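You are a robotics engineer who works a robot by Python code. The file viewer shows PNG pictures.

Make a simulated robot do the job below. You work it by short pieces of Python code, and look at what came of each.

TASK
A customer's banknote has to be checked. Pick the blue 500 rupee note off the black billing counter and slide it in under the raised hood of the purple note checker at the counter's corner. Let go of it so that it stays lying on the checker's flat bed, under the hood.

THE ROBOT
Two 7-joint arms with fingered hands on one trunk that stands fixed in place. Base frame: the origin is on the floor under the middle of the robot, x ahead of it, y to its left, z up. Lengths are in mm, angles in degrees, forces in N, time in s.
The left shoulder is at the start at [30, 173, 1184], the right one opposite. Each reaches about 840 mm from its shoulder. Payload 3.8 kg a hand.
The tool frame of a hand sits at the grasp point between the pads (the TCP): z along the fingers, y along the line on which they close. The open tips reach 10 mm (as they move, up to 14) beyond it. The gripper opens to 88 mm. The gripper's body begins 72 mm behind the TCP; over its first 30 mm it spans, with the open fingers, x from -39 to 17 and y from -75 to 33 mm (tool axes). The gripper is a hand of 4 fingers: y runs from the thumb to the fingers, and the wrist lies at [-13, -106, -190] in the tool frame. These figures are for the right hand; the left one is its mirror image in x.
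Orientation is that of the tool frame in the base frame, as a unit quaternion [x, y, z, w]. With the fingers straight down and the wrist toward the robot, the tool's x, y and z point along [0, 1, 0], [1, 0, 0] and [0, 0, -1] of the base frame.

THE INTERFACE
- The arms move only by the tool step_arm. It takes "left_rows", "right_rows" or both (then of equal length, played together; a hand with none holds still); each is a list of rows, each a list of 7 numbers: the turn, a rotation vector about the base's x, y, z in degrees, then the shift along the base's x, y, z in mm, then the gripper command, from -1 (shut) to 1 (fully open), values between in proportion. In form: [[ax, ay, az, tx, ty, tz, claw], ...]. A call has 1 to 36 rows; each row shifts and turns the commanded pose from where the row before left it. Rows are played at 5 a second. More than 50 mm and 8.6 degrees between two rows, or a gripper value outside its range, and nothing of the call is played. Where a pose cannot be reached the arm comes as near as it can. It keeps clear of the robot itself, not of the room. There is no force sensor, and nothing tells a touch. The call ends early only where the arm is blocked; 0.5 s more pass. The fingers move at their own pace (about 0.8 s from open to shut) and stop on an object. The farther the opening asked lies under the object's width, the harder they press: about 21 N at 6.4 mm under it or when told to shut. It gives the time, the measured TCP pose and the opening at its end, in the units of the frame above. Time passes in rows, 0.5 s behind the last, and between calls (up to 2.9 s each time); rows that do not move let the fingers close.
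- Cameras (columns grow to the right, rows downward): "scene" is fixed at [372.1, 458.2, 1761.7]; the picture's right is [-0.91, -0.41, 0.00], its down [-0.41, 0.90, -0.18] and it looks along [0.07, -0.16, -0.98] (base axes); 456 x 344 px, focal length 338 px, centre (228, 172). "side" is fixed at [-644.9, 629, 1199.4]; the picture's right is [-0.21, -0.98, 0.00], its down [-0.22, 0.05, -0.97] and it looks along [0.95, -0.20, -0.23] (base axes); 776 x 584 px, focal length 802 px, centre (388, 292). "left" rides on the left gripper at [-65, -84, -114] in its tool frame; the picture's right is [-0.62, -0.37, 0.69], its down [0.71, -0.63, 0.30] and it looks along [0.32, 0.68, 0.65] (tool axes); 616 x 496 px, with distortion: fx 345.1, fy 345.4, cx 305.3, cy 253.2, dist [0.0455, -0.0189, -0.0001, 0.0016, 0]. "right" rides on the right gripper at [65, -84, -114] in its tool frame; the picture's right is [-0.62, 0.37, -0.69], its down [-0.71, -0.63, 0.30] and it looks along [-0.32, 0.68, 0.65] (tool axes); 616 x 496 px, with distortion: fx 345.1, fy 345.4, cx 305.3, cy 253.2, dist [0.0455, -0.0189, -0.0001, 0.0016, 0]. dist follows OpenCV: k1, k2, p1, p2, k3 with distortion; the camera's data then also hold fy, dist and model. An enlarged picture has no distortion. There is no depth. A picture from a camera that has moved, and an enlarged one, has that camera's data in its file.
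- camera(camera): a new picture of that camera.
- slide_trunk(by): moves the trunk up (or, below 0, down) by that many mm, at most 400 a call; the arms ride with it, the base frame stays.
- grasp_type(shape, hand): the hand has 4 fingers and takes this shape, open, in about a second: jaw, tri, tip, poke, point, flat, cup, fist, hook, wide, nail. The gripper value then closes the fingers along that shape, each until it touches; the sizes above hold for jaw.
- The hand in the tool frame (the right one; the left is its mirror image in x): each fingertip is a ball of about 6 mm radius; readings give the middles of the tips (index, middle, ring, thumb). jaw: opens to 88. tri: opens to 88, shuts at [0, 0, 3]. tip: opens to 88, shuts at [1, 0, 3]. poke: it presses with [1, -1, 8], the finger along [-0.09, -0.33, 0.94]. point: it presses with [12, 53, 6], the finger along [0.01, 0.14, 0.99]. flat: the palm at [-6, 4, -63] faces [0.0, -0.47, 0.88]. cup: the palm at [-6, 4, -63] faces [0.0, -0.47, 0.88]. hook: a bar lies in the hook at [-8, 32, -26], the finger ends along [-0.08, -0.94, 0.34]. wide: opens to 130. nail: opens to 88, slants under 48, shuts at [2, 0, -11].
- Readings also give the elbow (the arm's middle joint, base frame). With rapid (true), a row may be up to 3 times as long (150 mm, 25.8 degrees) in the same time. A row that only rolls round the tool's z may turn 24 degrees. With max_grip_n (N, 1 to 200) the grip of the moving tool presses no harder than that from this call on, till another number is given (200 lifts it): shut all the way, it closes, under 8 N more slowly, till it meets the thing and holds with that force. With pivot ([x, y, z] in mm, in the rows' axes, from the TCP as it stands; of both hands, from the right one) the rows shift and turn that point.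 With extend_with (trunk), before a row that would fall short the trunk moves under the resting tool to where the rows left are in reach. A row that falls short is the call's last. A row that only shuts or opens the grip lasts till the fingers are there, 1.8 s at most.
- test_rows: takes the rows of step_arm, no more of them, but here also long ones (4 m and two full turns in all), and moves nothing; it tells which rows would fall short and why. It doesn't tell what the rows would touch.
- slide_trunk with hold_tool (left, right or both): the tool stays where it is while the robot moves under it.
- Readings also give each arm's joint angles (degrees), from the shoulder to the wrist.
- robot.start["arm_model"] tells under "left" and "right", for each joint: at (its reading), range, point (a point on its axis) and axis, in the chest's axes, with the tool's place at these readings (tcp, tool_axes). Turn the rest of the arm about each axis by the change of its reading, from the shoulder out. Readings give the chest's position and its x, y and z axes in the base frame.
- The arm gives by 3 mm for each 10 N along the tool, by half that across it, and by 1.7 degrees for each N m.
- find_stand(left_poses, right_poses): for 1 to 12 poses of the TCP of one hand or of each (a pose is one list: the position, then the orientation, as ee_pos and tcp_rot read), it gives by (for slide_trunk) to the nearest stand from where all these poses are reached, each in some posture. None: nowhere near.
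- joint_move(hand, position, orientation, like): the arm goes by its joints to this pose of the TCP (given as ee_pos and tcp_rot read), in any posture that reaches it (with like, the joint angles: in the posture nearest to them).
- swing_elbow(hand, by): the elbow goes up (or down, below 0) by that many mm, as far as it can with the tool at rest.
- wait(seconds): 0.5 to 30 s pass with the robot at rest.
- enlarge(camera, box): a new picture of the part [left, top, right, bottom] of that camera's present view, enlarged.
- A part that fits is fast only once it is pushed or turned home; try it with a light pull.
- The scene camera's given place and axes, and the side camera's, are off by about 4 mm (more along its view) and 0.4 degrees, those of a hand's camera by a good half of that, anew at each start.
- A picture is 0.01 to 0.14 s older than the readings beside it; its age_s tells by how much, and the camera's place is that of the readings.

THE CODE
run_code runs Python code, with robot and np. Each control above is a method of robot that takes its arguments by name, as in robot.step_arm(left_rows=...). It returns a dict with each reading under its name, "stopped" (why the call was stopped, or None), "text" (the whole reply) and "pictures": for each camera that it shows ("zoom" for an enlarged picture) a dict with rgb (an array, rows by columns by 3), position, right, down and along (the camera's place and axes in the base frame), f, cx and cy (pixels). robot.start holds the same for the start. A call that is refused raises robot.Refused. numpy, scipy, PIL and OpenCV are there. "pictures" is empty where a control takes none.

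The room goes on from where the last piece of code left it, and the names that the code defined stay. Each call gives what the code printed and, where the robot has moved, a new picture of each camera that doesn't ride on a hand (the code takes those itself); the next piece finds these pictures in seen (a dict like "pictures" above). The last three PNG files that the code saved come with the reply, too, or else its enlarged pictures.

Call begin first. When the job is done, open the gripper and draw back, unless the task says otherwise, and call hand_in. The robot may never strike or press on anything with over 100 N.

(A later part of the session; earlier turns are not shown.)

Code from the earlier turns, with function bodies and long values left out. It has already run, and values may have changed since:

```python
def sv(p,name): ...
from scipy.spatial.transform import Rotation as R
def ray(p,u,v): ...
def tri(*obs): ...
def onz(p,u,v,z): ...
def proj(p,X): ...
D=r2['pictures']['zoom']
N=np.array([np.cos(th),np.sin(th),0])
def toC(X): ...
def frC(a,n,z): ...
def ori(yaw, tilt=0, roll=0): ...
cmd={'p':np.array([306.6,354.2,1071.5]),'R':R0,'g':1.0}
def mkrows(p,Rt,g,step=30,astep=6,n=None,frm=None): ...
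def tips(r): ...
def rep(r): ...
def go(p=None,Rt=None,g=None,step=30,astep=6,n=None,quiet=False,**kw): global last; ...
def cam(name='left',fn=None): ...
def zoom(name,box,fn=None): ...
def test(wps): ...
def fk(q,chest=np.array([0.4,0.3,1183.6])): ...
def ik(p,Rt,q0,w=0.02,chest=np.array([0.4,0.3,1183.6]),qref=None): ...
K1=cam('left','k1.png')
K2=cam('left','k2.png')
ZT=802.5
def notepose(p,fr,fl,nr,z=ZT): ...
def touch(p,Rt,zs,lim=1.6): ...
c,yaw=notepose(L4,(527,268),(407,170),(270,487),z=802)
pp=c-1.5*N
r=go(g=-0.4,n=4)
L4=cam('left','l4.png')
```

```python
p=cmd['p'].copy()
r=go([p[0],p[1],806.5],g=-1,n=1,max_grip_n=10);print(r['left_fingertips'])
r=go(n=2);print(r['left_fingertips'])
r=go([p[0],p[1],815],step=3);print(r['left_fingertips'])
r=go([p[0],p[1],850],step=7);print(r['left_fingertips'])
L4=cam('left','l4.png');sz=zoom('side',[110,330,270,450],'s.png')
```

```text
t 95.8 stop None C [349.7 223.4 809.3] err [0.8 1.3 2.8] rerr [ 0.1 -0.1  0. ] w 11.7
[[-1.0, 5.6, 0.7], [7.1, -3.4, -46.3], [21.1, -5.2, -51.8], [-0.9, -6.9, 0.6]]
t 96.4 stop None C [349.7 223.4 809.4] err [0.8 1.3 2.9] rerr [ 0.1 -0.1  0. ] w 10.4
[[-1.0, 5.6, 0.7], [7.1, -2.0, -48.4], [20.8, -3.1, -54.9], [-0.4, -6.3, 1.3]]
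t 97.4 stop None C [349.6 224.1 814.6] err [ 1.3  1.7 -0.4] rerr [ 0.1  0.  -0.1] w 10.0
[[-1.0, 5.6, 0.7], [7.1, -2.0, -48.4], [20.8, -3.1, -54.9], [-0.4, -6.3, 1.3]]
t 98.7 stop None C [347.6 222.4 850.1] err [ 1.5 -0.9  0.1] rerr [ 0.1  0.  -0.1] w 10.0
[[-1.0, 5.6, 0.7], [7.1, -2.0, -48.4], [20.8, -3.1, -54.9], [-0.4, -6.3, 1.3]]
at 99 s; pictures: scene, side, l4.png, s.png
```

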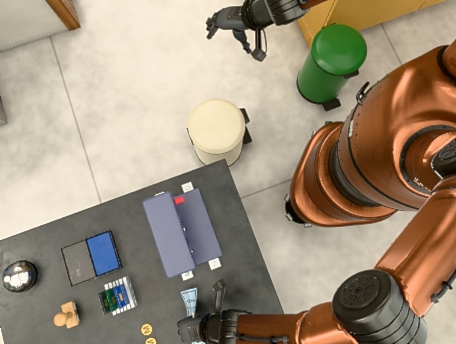

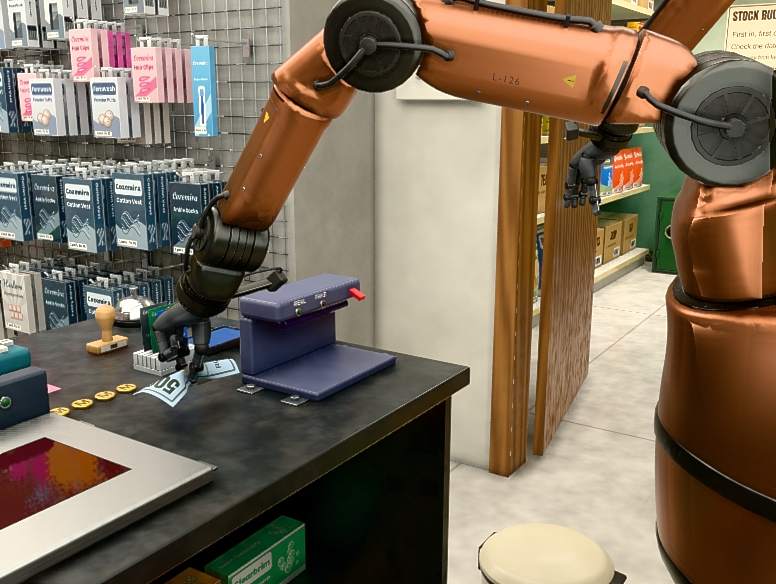

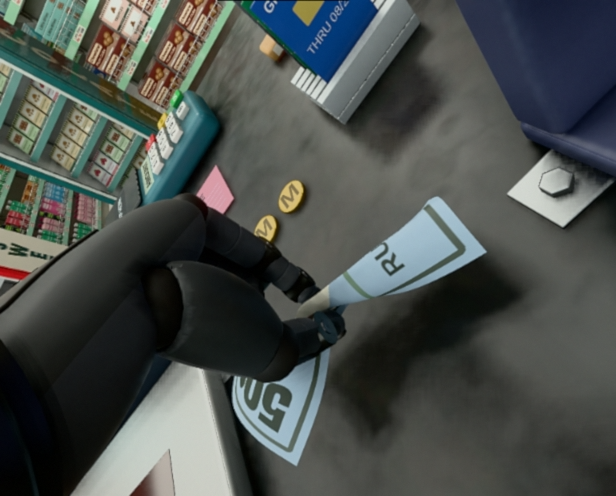

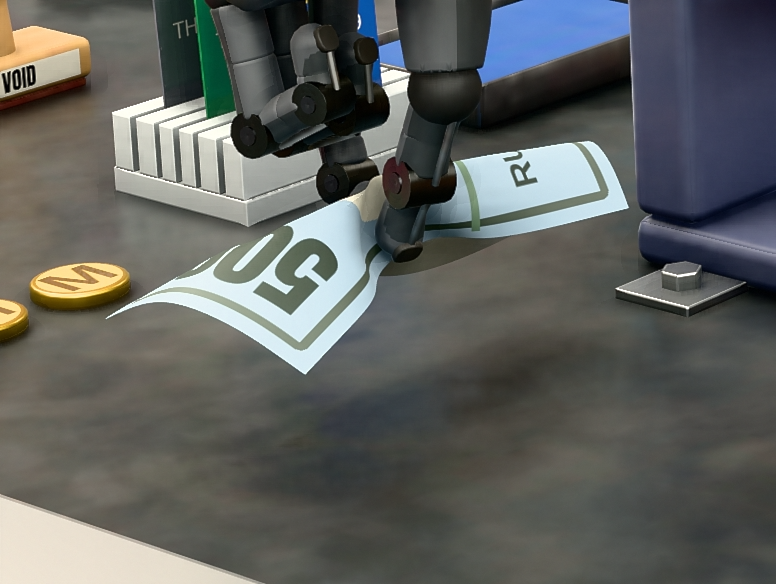

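```python
print('lamp',toC(tri((K2,301,165),(K1,420,198))[0]),toC(tri((K2,301,165),(D,428,218))[0]))
print('hood lower front corner',toC(tri((K2,268,184),(K1,388,212))[0]))
r=go(frC(349,90,868),ori(45.6,8),step=15,astep=2)
r=go(frC(135,85,868),ori(45.6,26),step=15,astep=2)
L5=cam('left','l5.png');sz=zoom('side',[220,250,450,420],'s.png');tz=zoom('scene',[130,170,290,300],'t.png')
```

```text
lamp [206.4 172.8 892.4] [207.4 186.9 891.8]
hood lower front corner [233.  177.9 902.7]
t 100.9 stop None C [349.2  89.1 868.2] err [-0.8 -0.5  0.2] rerr [-0.1 -0.1  0.2] w 10.0
t 104.3 stop None C [135.7  85.7 867.6] err [-0.   1.  -0.4] rerr [ 0.2 -0.1  0.1] w 9.9
at 104 s; pictures: scene, side, l5.png, s.png, t.png
```

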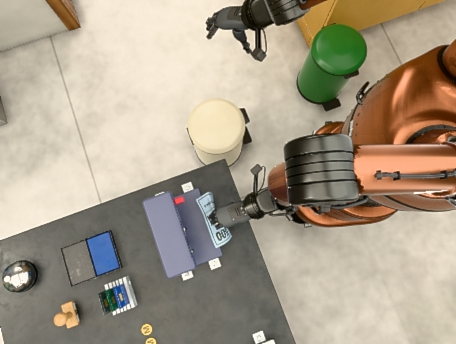

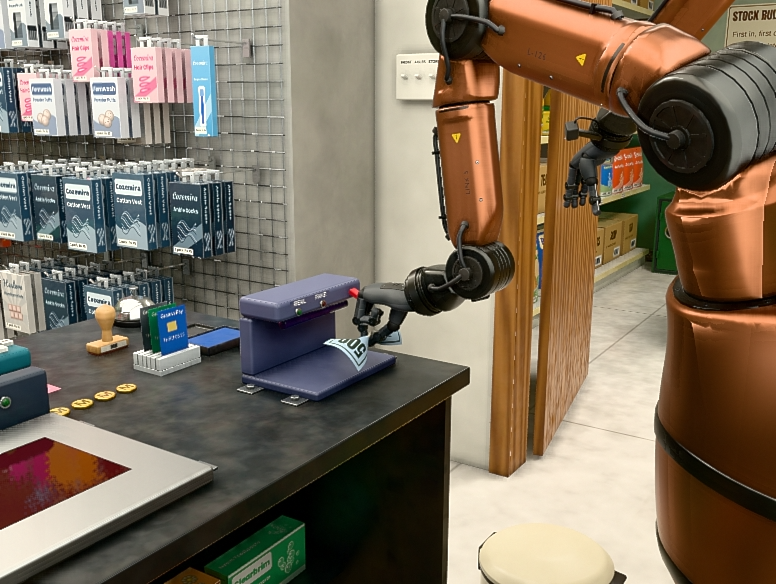

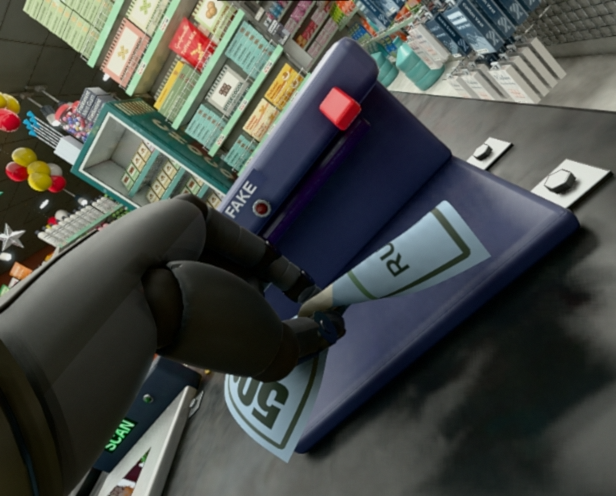

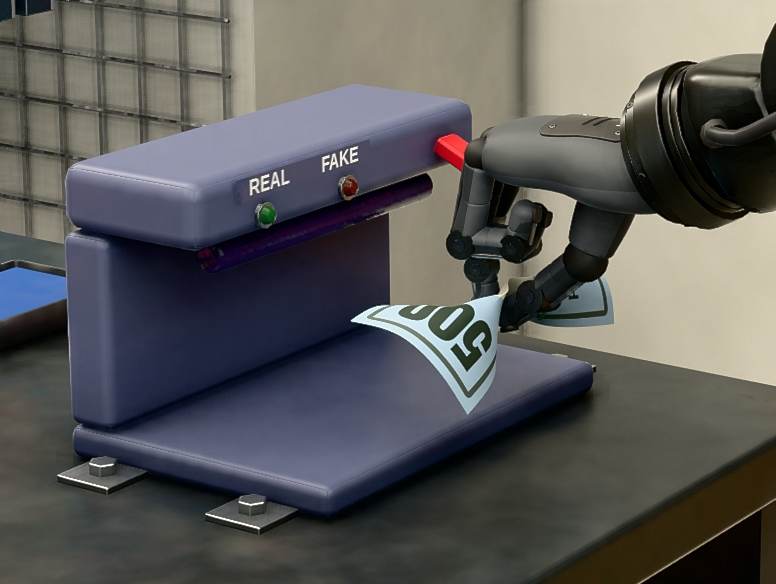

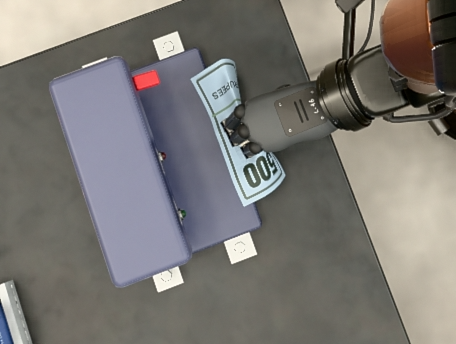

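```python
print('low corner',tri((sz,468,414+6),(L5,288,462))[1],toC(tri((sz,468+12,414+16),(L5,288,462))[0]))
print('switch',toC(tri((L5,337,107),(K1,590,20))[0]),'red led',toC(tri((L5,262,208),(K2,350,69),(K1,487,116))[0]))
print('wall far',toC(tri((L5,452,156),(K2,493,28))[0]),'bed far corner',toC(onz(L5,570,212,816)),'bed near',toC(onz(L5,297,447,816)))
print('lamp far',toC(tri((L5,366,122),(K1,570,42))[0]))
r=go(frC(135,120,848),step=8)
r=go(frC(135,145,842),ori(45.6,27),step=6)
L5=cam('left','l5.png');sz=zoom('side',[220,250,450,420],'s.png');tz=zoom('scene',[130,170,290,300],'t.png')
```

```text
low corner [1.4, 1.4] [193.4  61.8 842.4]
switch [ 64.5 151.1 912.5] red led [136.1 163.  910.1]
wall far [ 36.5 218.2 815.7] bed far corner [ 36.7  98.  816. ] bed near [222.6  98.1 816. ]
lamp far [ 61.1 178.6 889.1]
t 106.0 stop None C [135.2 121.1 847.9] err [ 0.6  0.9 -0.1] rerr [ 0.2 -0.1  0. ] w 9.9
t 107.5 stop None C [134.2 146.1 841.4] err [ 1.3  0.2 -0.6] rerr [0.2 0.  0.1] w 9.9
at 107 s; pictures: scene, side, l5.png, s.png, t.png
```

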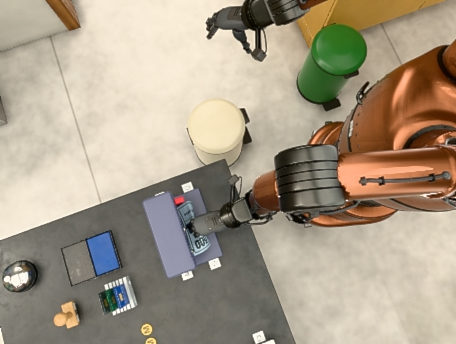

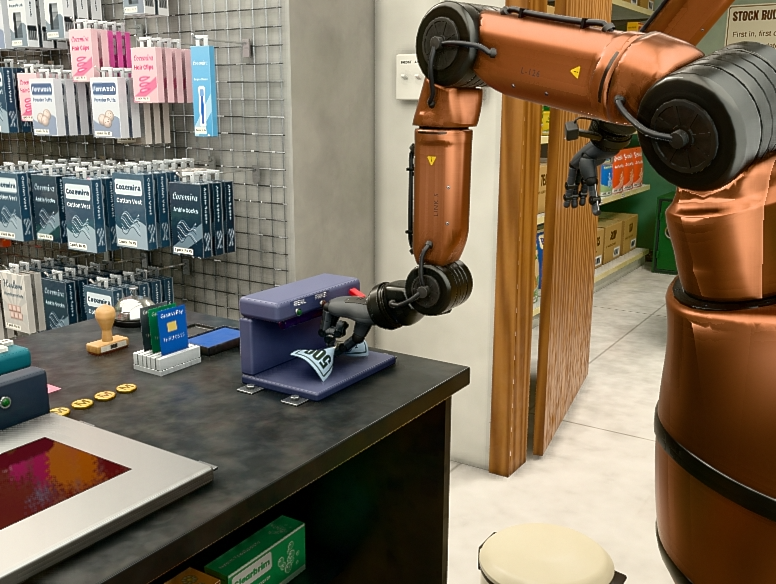

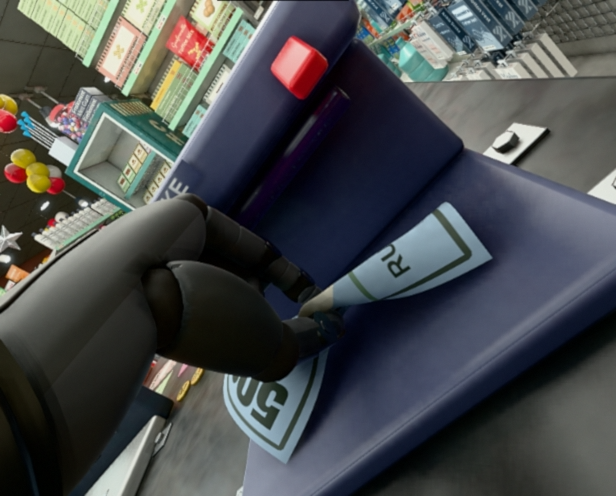

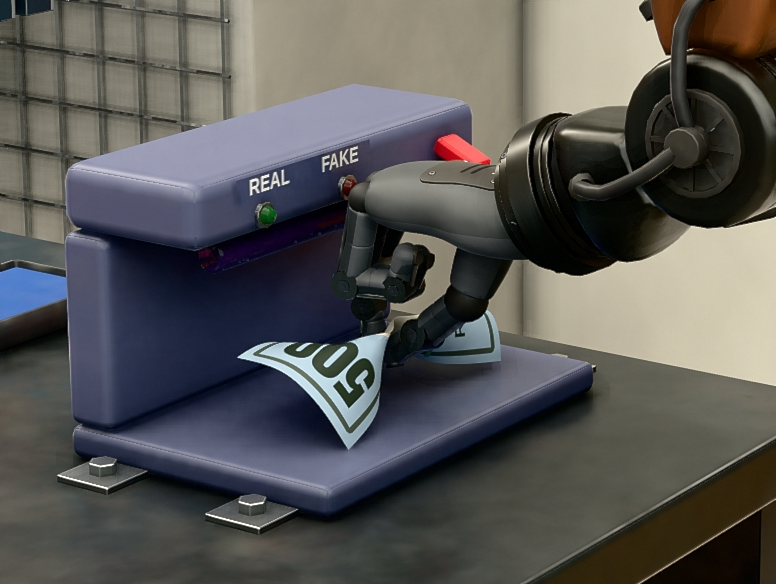

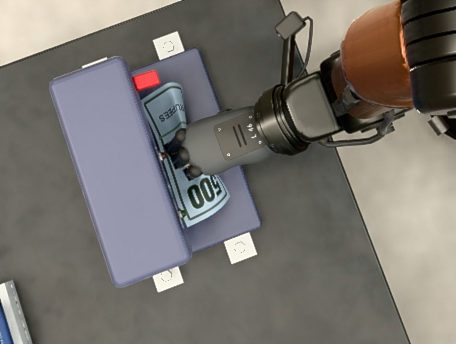

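```python
r=go(frC(135,145,834),step=3)
sz=zoom('side',[260,290,400,400],'s0.png')
r=go(g=-0.3,n=8);print(r['left_fingertips'],[toC(t) for t in tips(r)[[0,3]]])
L5=cam('left','l5.png');sz=zoom('side',[260,290,400,400],'s.png')
```

```text
t 108.4 stop None C [134.3 146.2 834.1] err [1.3 0.3 0.1] rerr [ 0.2 -0.1  0.1] w 9.9
t 110.7 stop None C [134.3 146.3 834.5] err [1.4 0.4 0.5] rerr [ 0.3 -0.2  0.1] w 31.1
[[0.0, 21.4, 2.8], [7.1, -2.7, -40.1], [20.7, -5.9, -46.6], [0.4, -21.3, 1.9]] [array([134.4, 166.6, 841.8]), array([134.7, 128.3, 823. ])]
at 111 s; pictures: scene, side, s0.png, l5.png, s.png
```

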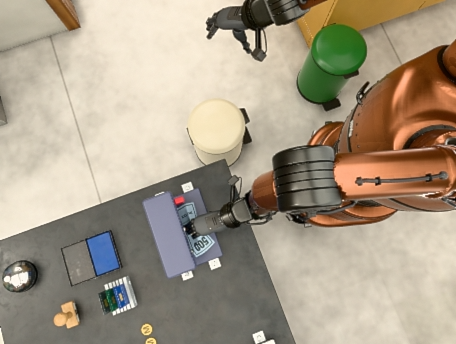

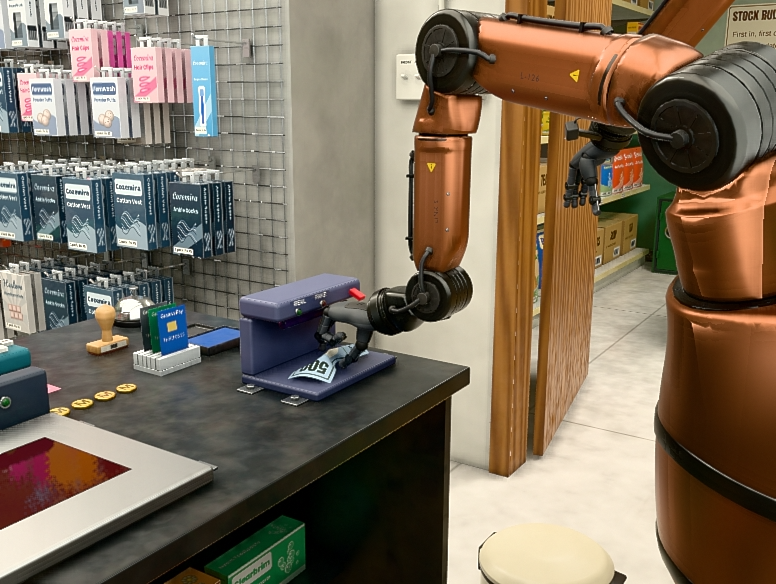

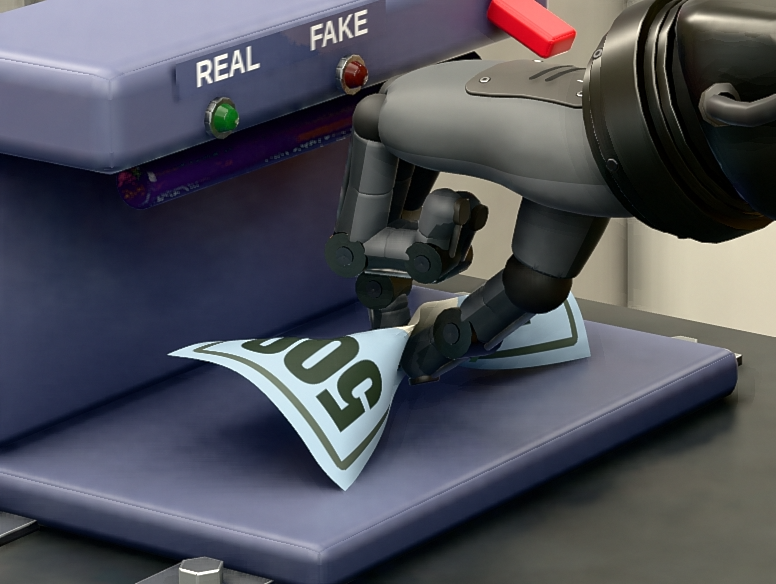

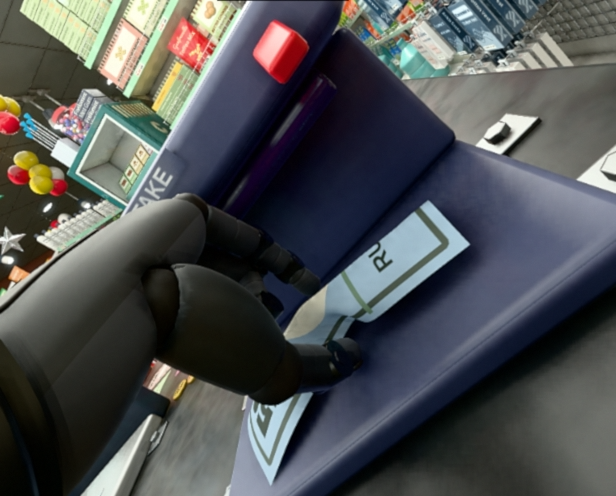

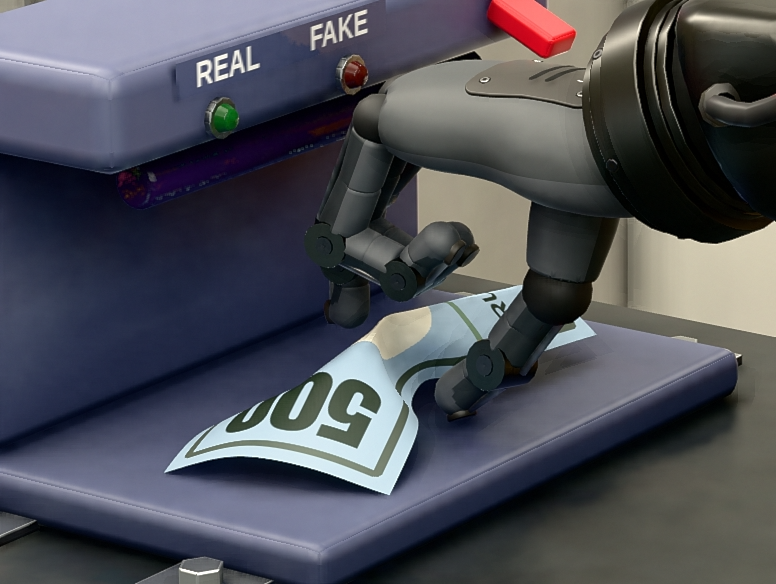

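```python
r=go(frC(135,130,848),step=4)
r=go(frC(135,70,880),step=10)
robot.wait(seconds=3)
L6=cam('left','l6.png');sz=zoom('side',[240,300,400,410],'s.png');tz=zoom('scene',[150,185,240,285],'t.png')
```

```text
t 112.3 stop None C [135.5 130.7 846.2] err [ 0.1  0.9 -1.8] rerr [ 0.3 -0.2  0.1] w 30.3
t 114.1 stop None C [134.6  71.6 880.8] err [1.4 0.8 0.8] rerr [ 0.3 -0.2  0.1] w 30.3
at 117 s; pictures: scene, side, l6.png, s.png, t.png
```

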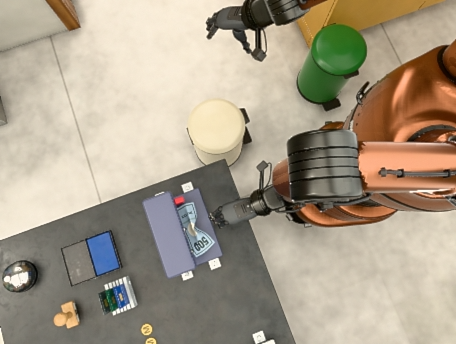

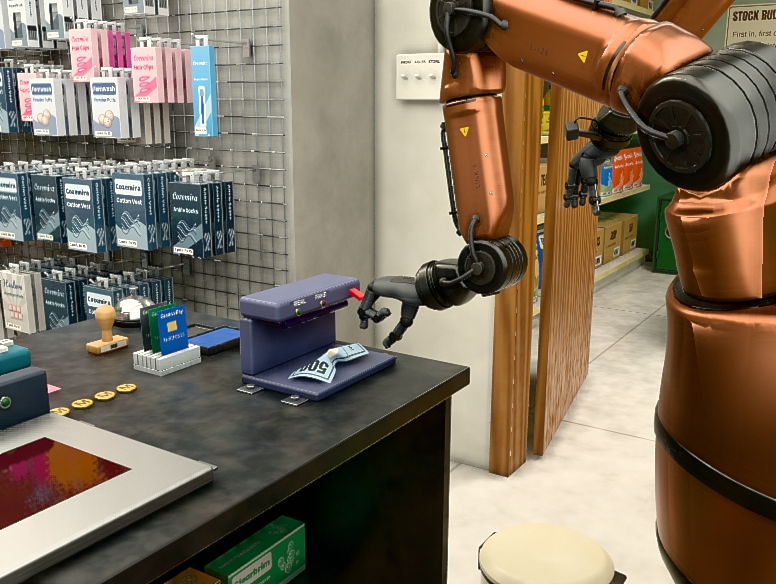

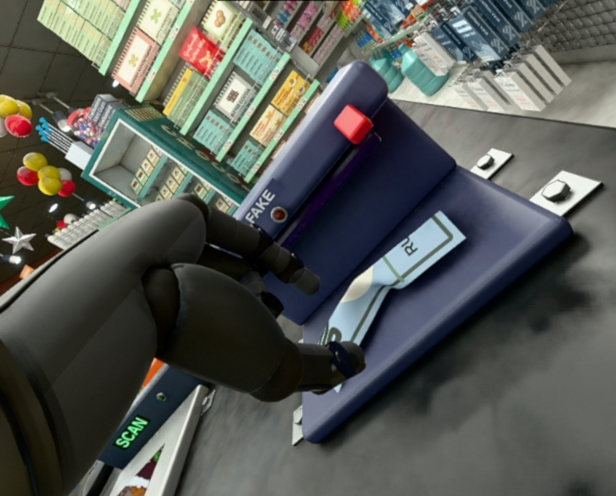

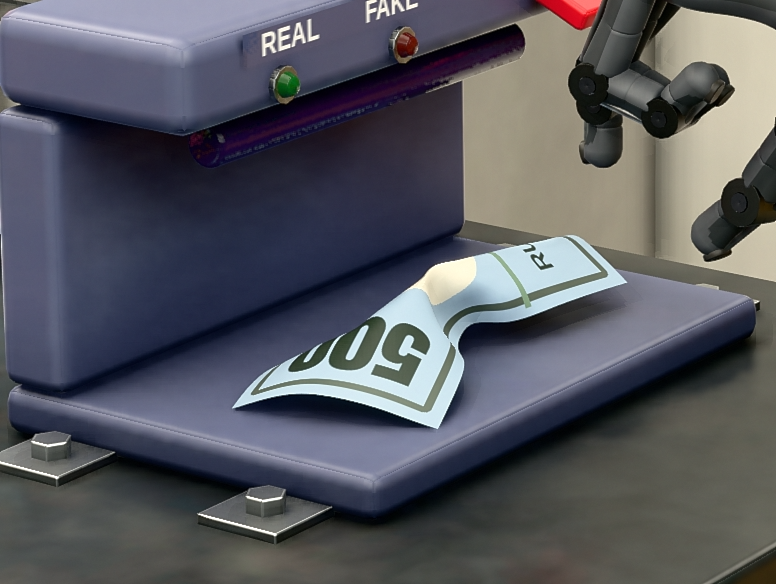

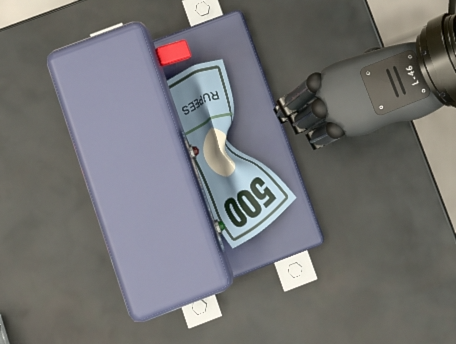

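```python
ref={'green':frC(193,163,910.5),'red':frC(136.5,162,911),'bolt1':frC(244.8,130.8,809),'bolt2':frC(243.7,211.4,808)}
def calib(p,obs):
    Aa=np.eye(3)*1e-3;b=np.zeros(3)
    for k,(u,v) in obs.items():
        o,d=ray(p,u,v);M=np.eye(3)-np.outer(d,d);Aa+=M;b+=M@(ref[k]-o)
    return np.linalg.solve(Aa,b)
dS=calib(sz,{'green':(285,82),'red':(405,43),'bolt1':(265,493),'bolt2':(51,440)})
dT=calib(tz,{'green':(219,227),'red':(194,151),'bolt1':(295,270),'bolt2':(201,307)})
print(dS,dT)
def fix(p,d): q=dict(p);q['position']=np.array(p['position'])+d;return q
S_=fix(sz,dS);T_=fix(tz,dT)
for k in ref: print(k,proj(S_,ref[k]).round(0),proj(T_,ref[k]).round(0))
for n,o in [('near front',[(S_,439,428),(T_,296,199)]),('near back',[(S_,233,408),(T_,233,248)]),('far front',[(S_,626,281),(T_,223,59),(L6,466,238)]),('waist front',[(S_,466,326),(T_,226,141),(L6,392,288)]),('green front',[(S_,528,307),(T_,230,113),(L6,406,283)])]:
    X,e=tri(*o);print(n,toC(X),e)
r=go(frC(150,95,905),ori(45.6,5),step=12,astep=4)
L7=cam('left','l7.png');zoom('left',[300,200,616,470],'l7z.png')
```

```text
[ 1.23463031 -4.4106643  -6.08970332] [ 10.32746269  -8.85182616 -14.74045778]
green [284.  83.] [221. 228.]
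red [405.  42.] [195. 151.]
bolt1 [267. 492.] [296. 269.]
bolt2 [ 51. 441.] [198. 306.]
near front [193.9 110.2 816.4] [1.1, 1.1]
near back [211.7 169.9 816.4] [0.1, 0.1]
far front [ 71.7 126.5 825.4] [0.5, 0.5, 0.8]
waist front [129.4 147.  822.6] [0.5, 3.7, 3.5]
green front [113.9 134.9 826.5] [0.6, 0.6, 0.3]
t 118.8 stop None C [150.3  97.6 904.7] err [ 1.6  2.1 -0.3] rerr [-0.3  0.   0.2] w 30.3
at 119 s; pictures: scene, side, l7.png, l7z.png
```

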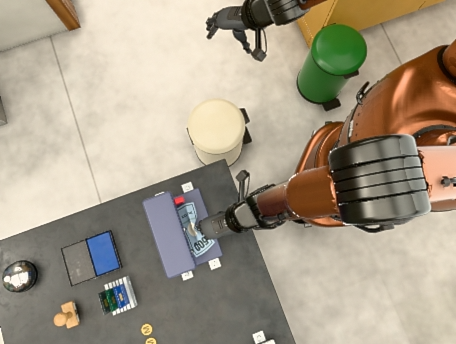

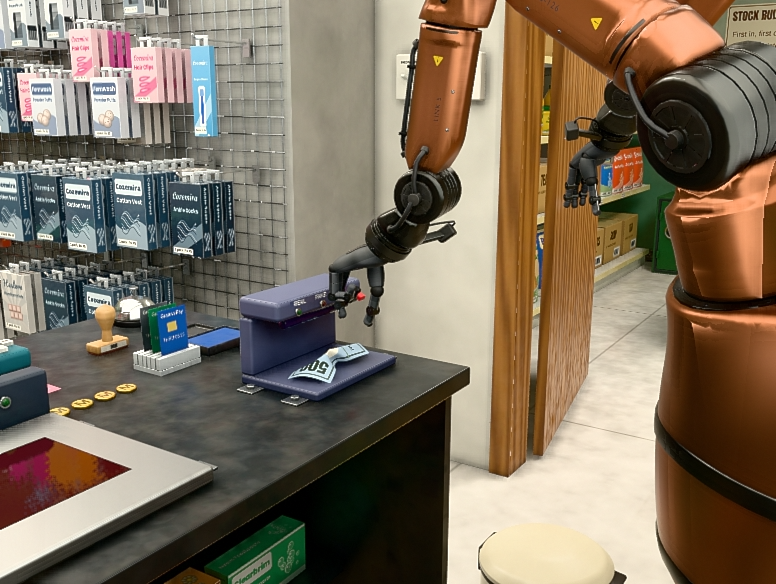

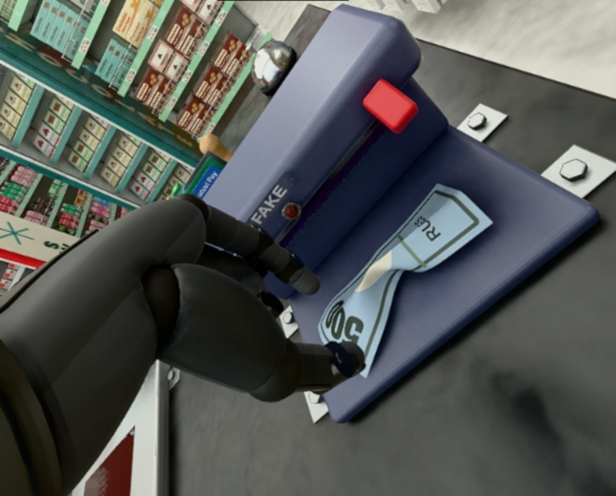

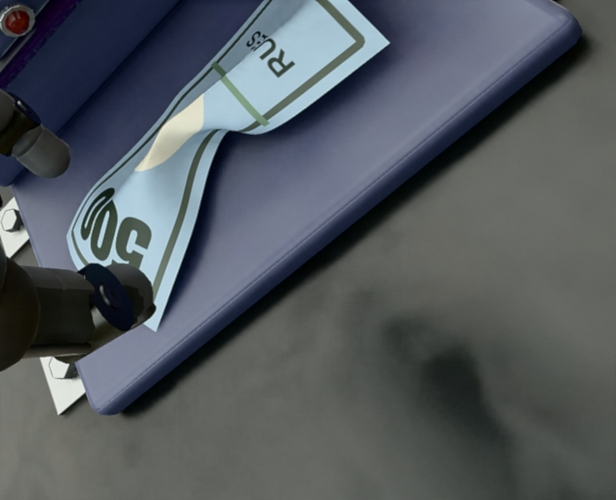

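```python
r=go(frC(150,60,890),ori(45.6,32),step=12,astep=4)
r=robot.grasp_type(shape='poke',hand='left');cmd['g']=1.0;last=r
print(r['left_fingertips'],r['left_width'],[toC(t) for t in tips(r)])
L8=cam('left','l8.png');sz=zoom('side',[290,250,470,400],'s.png')
```

```text
t 120.6 stop None C [148.1  61.  889.2] err [ 2.1 -0.6 -0.8] rerr [0.2 0.2 0.1] w 30.3
[[-2.1, 2.9, 3.2], [7.3, -2.4, -35.1], [20.9, -6.7, -42.0], [-9.8, 1.4, -33.3]] 0.3 [array([146.2,  65.1, 887.9]), array([155.4,  40.4, 917.7]), array([169. ,  33. , 921.3]), array([138.4,  44.6, 918.1])]
at 122 s; pictures: scene, side, l8.png, s.png
```

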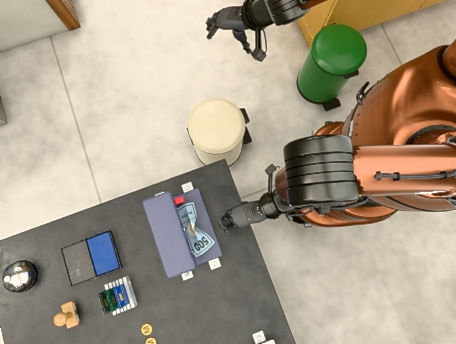

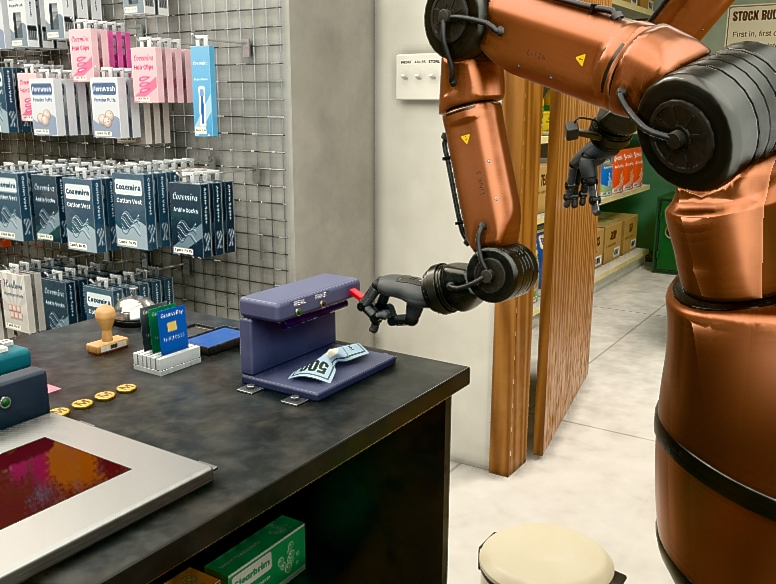

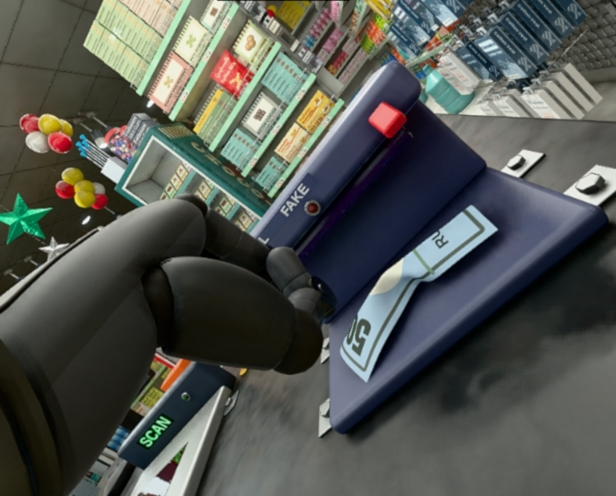

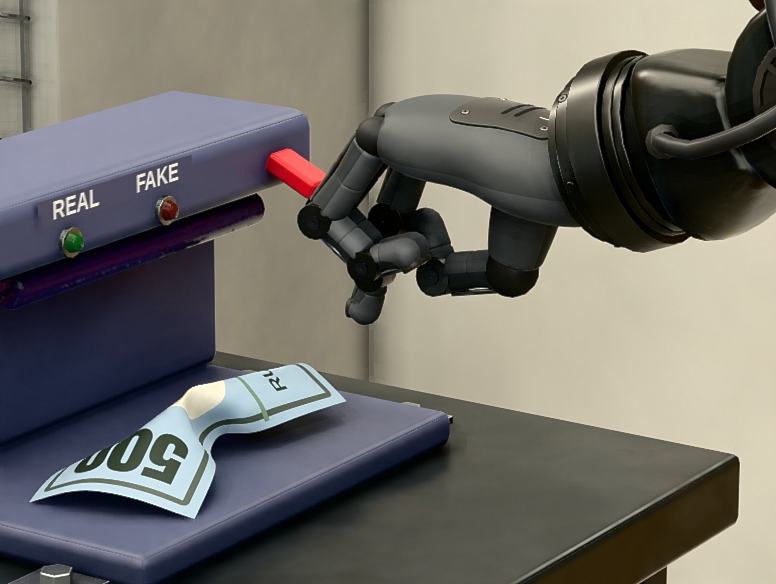

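```python
for n,uv,z in [('mid0',(251,202),828),('circle near',(229,174),838),('circle far',(214,128),840),('rupees',(200,103),838)]:
    print(n,toC(onz(T_,*uv,z)))
S8=fix(sz,dS)
print(toC(tri((L8,371,294),(T_,229,174))[0]),toC(tri((L8,402,261),(T_,214,128))[0]))
def dab(a,n,zs=(835,828,822),hi=855,look=None,back=True):
    # a,n: place of the fingertip
    go(frC(a+2,n-4,cmd['p'][2]),step=10,quiet=True)
    for z in zs:
        r=go(frC(a+2,n-4,z),step=4,quiet=True)
    rep(r);print(' tip',toC(tips(r)[0]))
    if look: zoom('side',[260,310,390,400],look)
    if back: go(frC(a+2,n-4,hi),step=8,quiet=True)
go(frC(180,100,855),step=12)
dab(178,147,look='d1.png')
sz=zoom('side',[260,310,390,400],'s.png');L9=cam('left','l9.png')
```

```text
mid0 [184.  143.9 828. ]
circle near [158.2 151.4 838. ]
circle far [121.3 150.  840. ]
rupees [ 99.2 153.8 838. ]
[157.5 151.5 840.1] [122.6 149.5 842.6]
t 123.8 stop None C [177.9 100.6 855.1] err [ 1.9 -1.1  0.1] rerr [0.2 0.2 0.1] w 0.3
t 128.0 stop None C [180.  143.8 822.9] err [0.6 0.6 0.9] rerr [0.2 0.2 0.1] w 0.3
 tip [177.2 145.7 821.1]
at 129 s; pictures: scene, side, d1.png, s.png, l9.png
```

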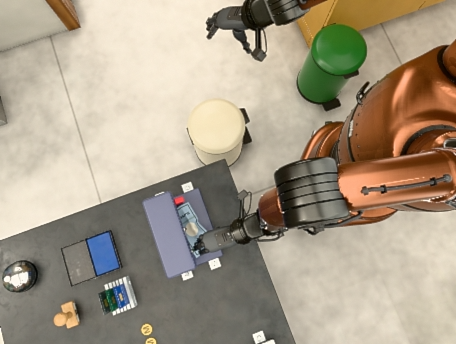

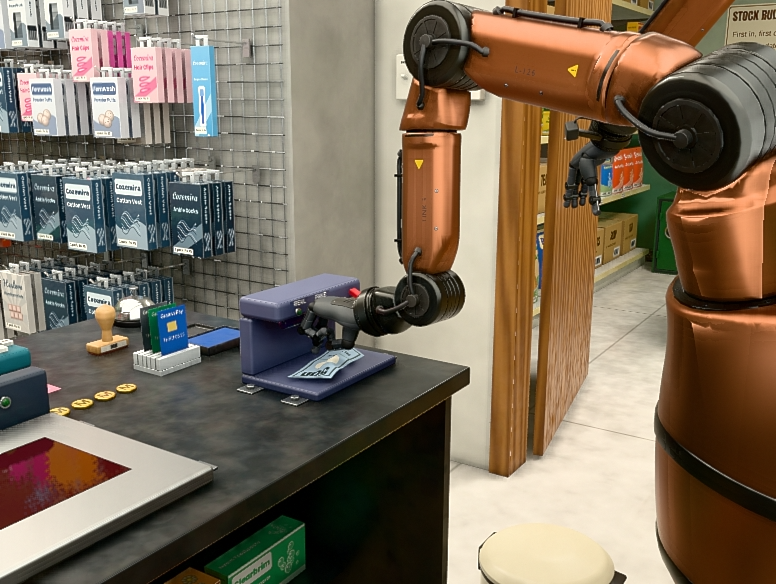

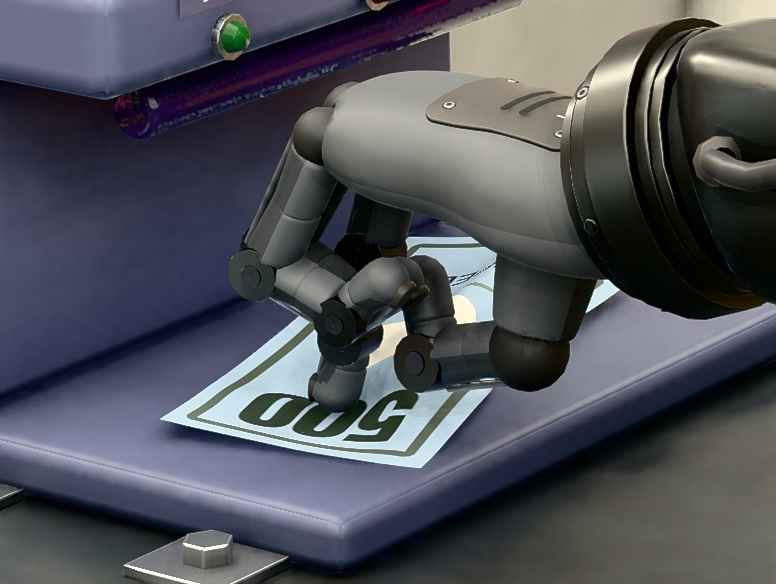

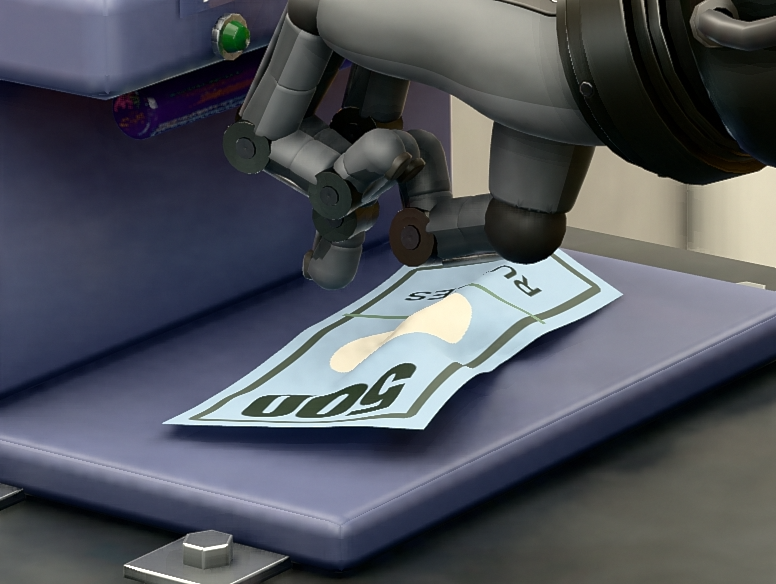

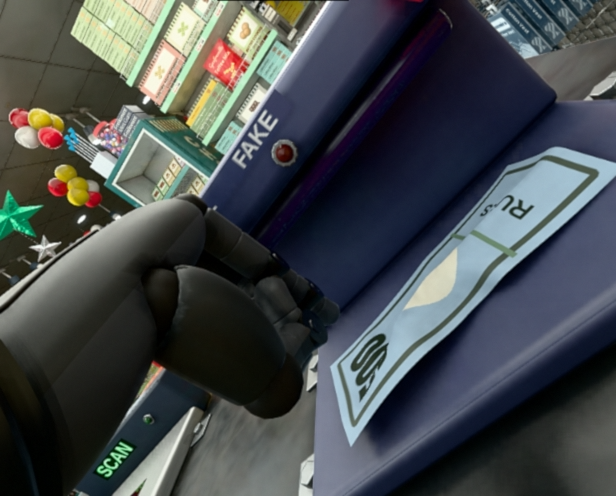

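```python
go(frC(150,70,862),step=12)
sz=zoom('side',[260,310,390,400],'s0.png');tz=zoom('scene',[150,185,240,285],'t.png');T_=fix(tz,dT);S_=fix(sz,dS)
L9=cam('left','l9.png')
```

```text
t 131.1 stop None C [150.5  72.1 862.2] err [1.1 1.8 0.2] rerr [0.  0.2 0.1] w 0.3
at 131 s; pictures: scene, side, s0.png, t.png, l9.png
```

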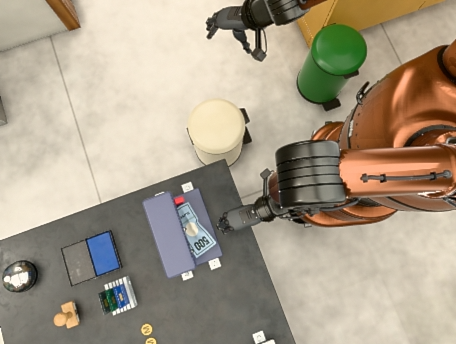

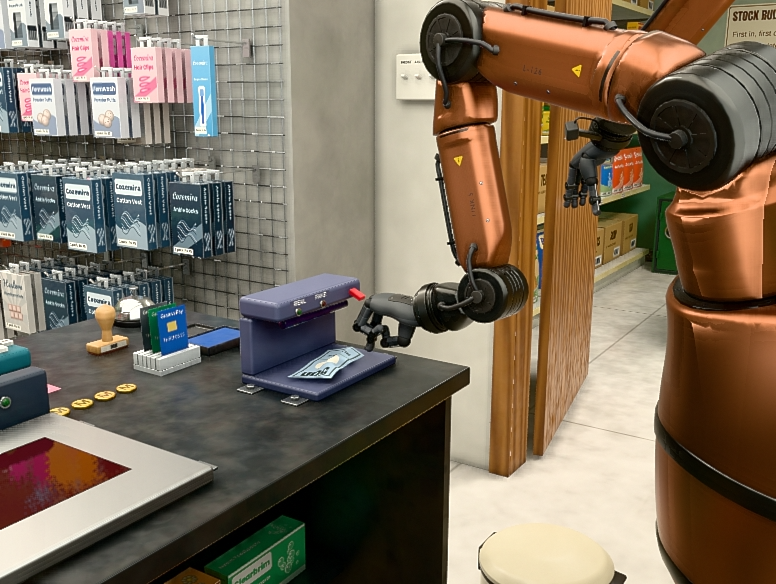

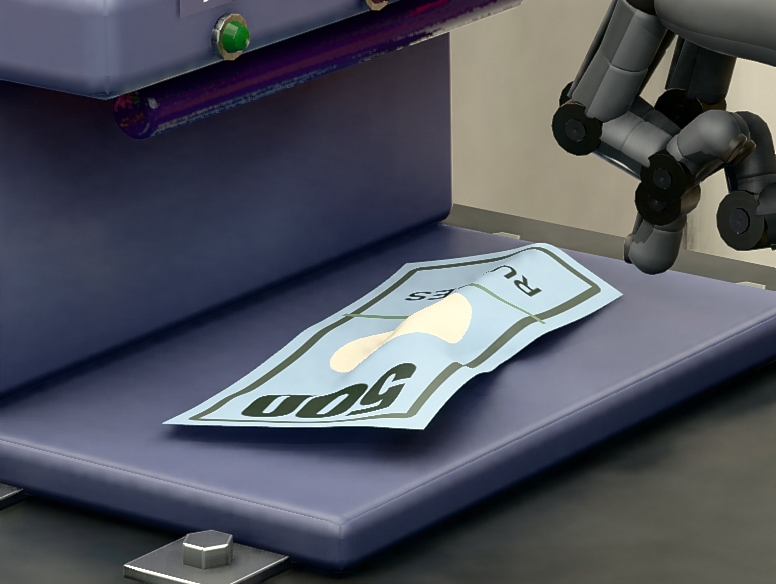

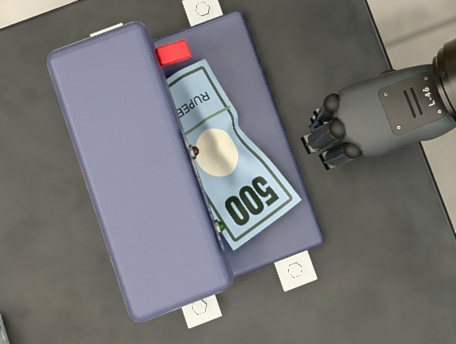

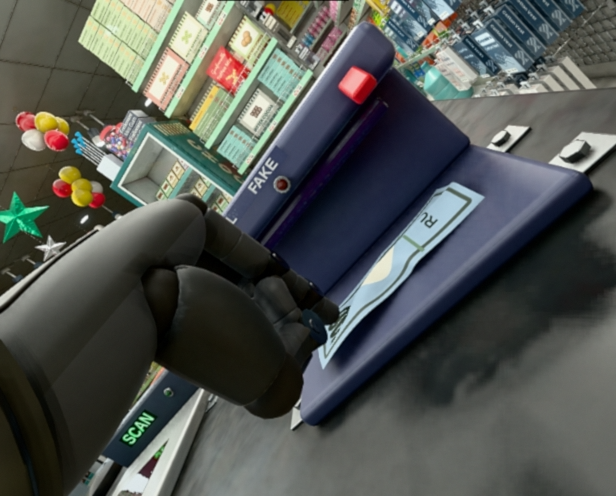

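```python
for n,o in [('near front',[(S_,424,430),(T_,301,199)]),('near back',[(S_,163,423),(T_,234,250)]),('far front',[(S_,623,294),(T_,205,59),(L9,485,196)]),('ridge green',[(S_,472,286),(T_,208,122)]),('ridge far',[(S_,540,243),(L9,455,182)])]:
    X,e=tri(*o);print(n,toC(X),e)
go(frC(122,100,848),step=12)
dab(120,155,zs=(835,828,822),hi=846,look='d1.png')
go(frC(135,75,855),step=12)
sz=zoom('side',[260,310,390,400],'s0.png');tz=zoom('scene',[150,185,240,285],'t.png');T_=fix(tz,dT);S_=fix(sz,dS)
```

```text
near front [195.6 106.8 824.7] [0.3, 0.3]
near back [213.4 169.5 819.9] [0.1, 0.1]
far front [ 65.  140.  816.9] [0.3, 0.9, 0.9]
ridge green [114.1 152.9 829.8] [0.9, 0.9]
ridge far [ 66.9 164.3 826.4] [0.4, 0.4]
t 132.8 stop None C [123.2 101.9 849.2] err [0.5 2.2 1.2] rerr [0.  0.2 0.1] w 0.3
t 137.7 stop None C [122.3 152.8 823.4] err [1.  1.5 1.4] rerr [0.  0.2 0.1] w 0.3
 tip [119.5 154.7 821.6]
t 140.6 stop None C [133.3  76.5 855.7] err [ 2.3 -0.1  0.7] rerr [0.  0.2 0.1] w 0.3
at 141 s; pictures: scene, side, d1.png, s0.png, t.png
```

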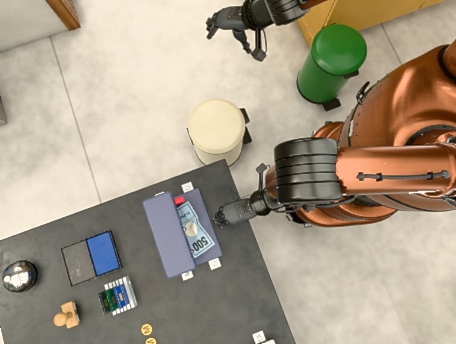

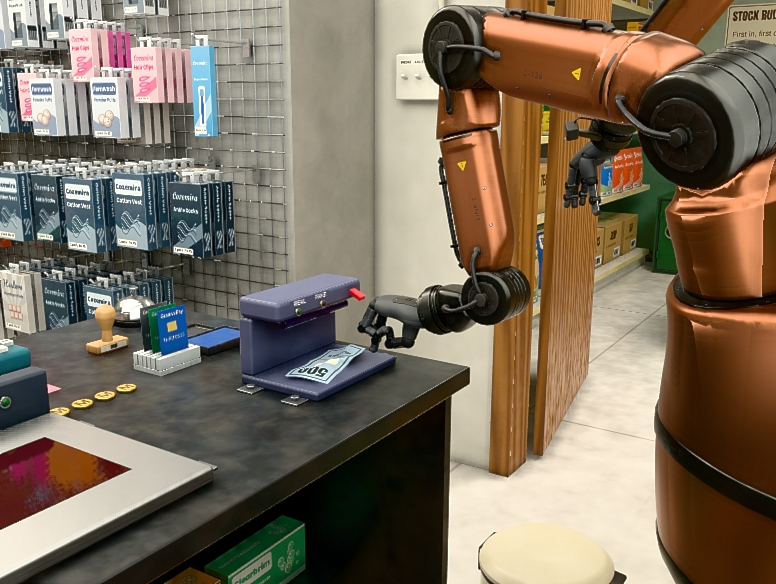

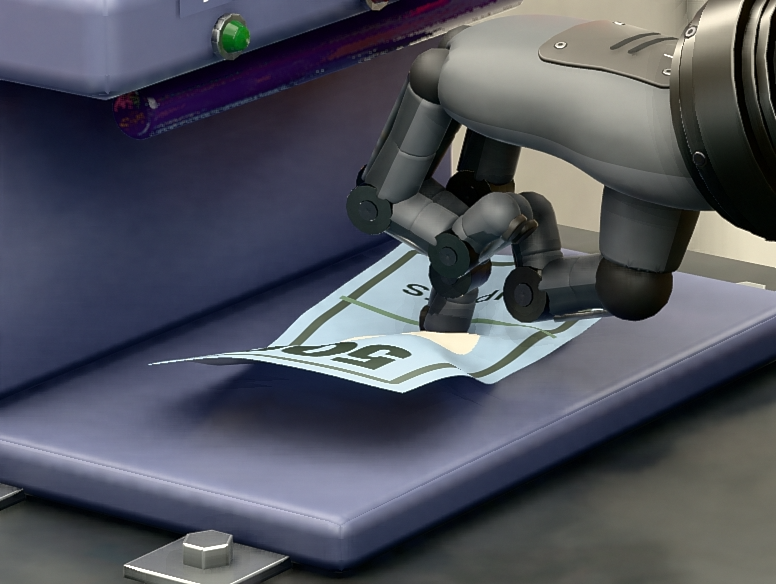

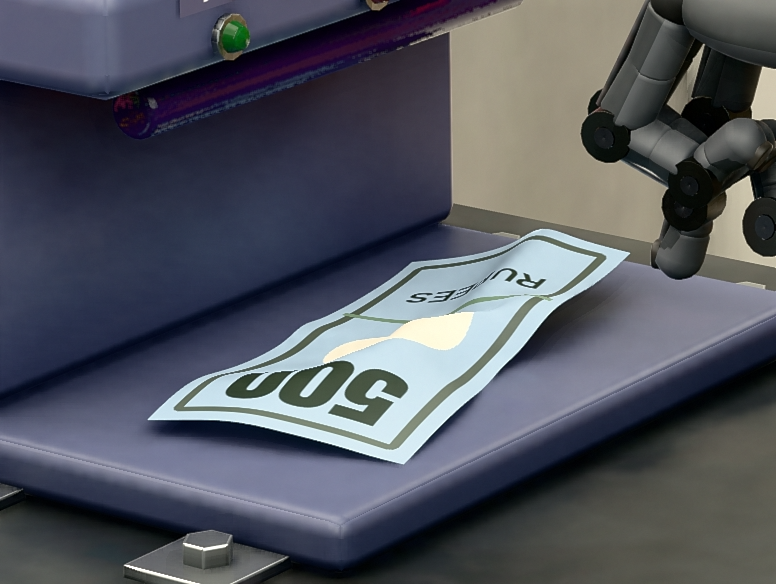

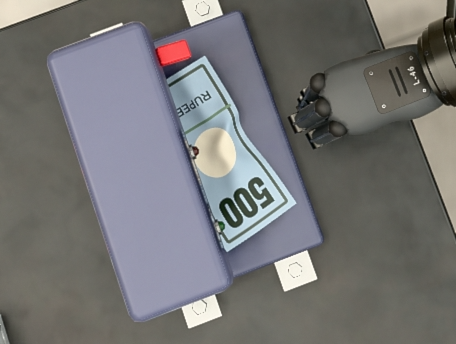

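```python
print('switch',[toC(onz(T_,*uv,914)) for uv in [(158,45),(186,41),(190,59),(161,64)]])
go(frC(147,100,848),step=12)
dab(145,150,zs=(835,828,821.5),hi=846)
sz=zoom('side',[260,310,390,400],'d1.png')
go(frC(125,135,846),ori(45.6,33,-15),step=10,astep=3)
dab(94,160,zs=(835,828,822),hi=842)
go(frC(120,120,850),step=12)
go(frC(140,70,858),ori(45.6,32),step=12,astep=3)
sz=zoom('side',[260,310,390,400],'s0.png');tz=zoom('scene',[150,185,240,285],'t.png');T_=fix(tz,dT);S_=fix(sz,dS)
```

```text
switch [array([ 56.4, 160.5, 914. ]), array([ 61. , 140.9, 914. ]), array([ 74.2, 142.6, 914. ]), array([ 70.1, 163.2, 914. ])]
t 141.6 stop None C [146.4 101.4 848.6] err [1.4 0.6 0.6] rerr [0.  0.2 0.1] w 0.3
t 145.6 stop None C [146.9 145.7 822.4] err [-0.1 -0.3  0.9] rerr [0.2 0.2 0.1] w 0.3
 tip [144.1 147.6 820.6]
t 148.5 stop None C [125.3 134.8 846.7] err [-0.3  0.1  0.7] rerr [-0.  -0.   0.3] w 0.3
t 152.1 stop None C [ 96.  155.3 821.7] err [-0.5 -0.5 -0.3] rerr [0.1 0.1 0.2] w 0.3
 tip [ 92.6 156.8 820.7]
t 154.4 stop None C [121.1 121.  851.3] err [-0.1  1.5  1.3] rerr [0.1 0.1 0.2] w 0.3
t 155.9 stop None C [140.8  71.6 858.9] err [0.5 1.7 0.9] rerr [ 0.1 -0.  -0.1] w 0.3
at 156 s; pictures: scene, side, d1.png, s0.png, t.png
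```

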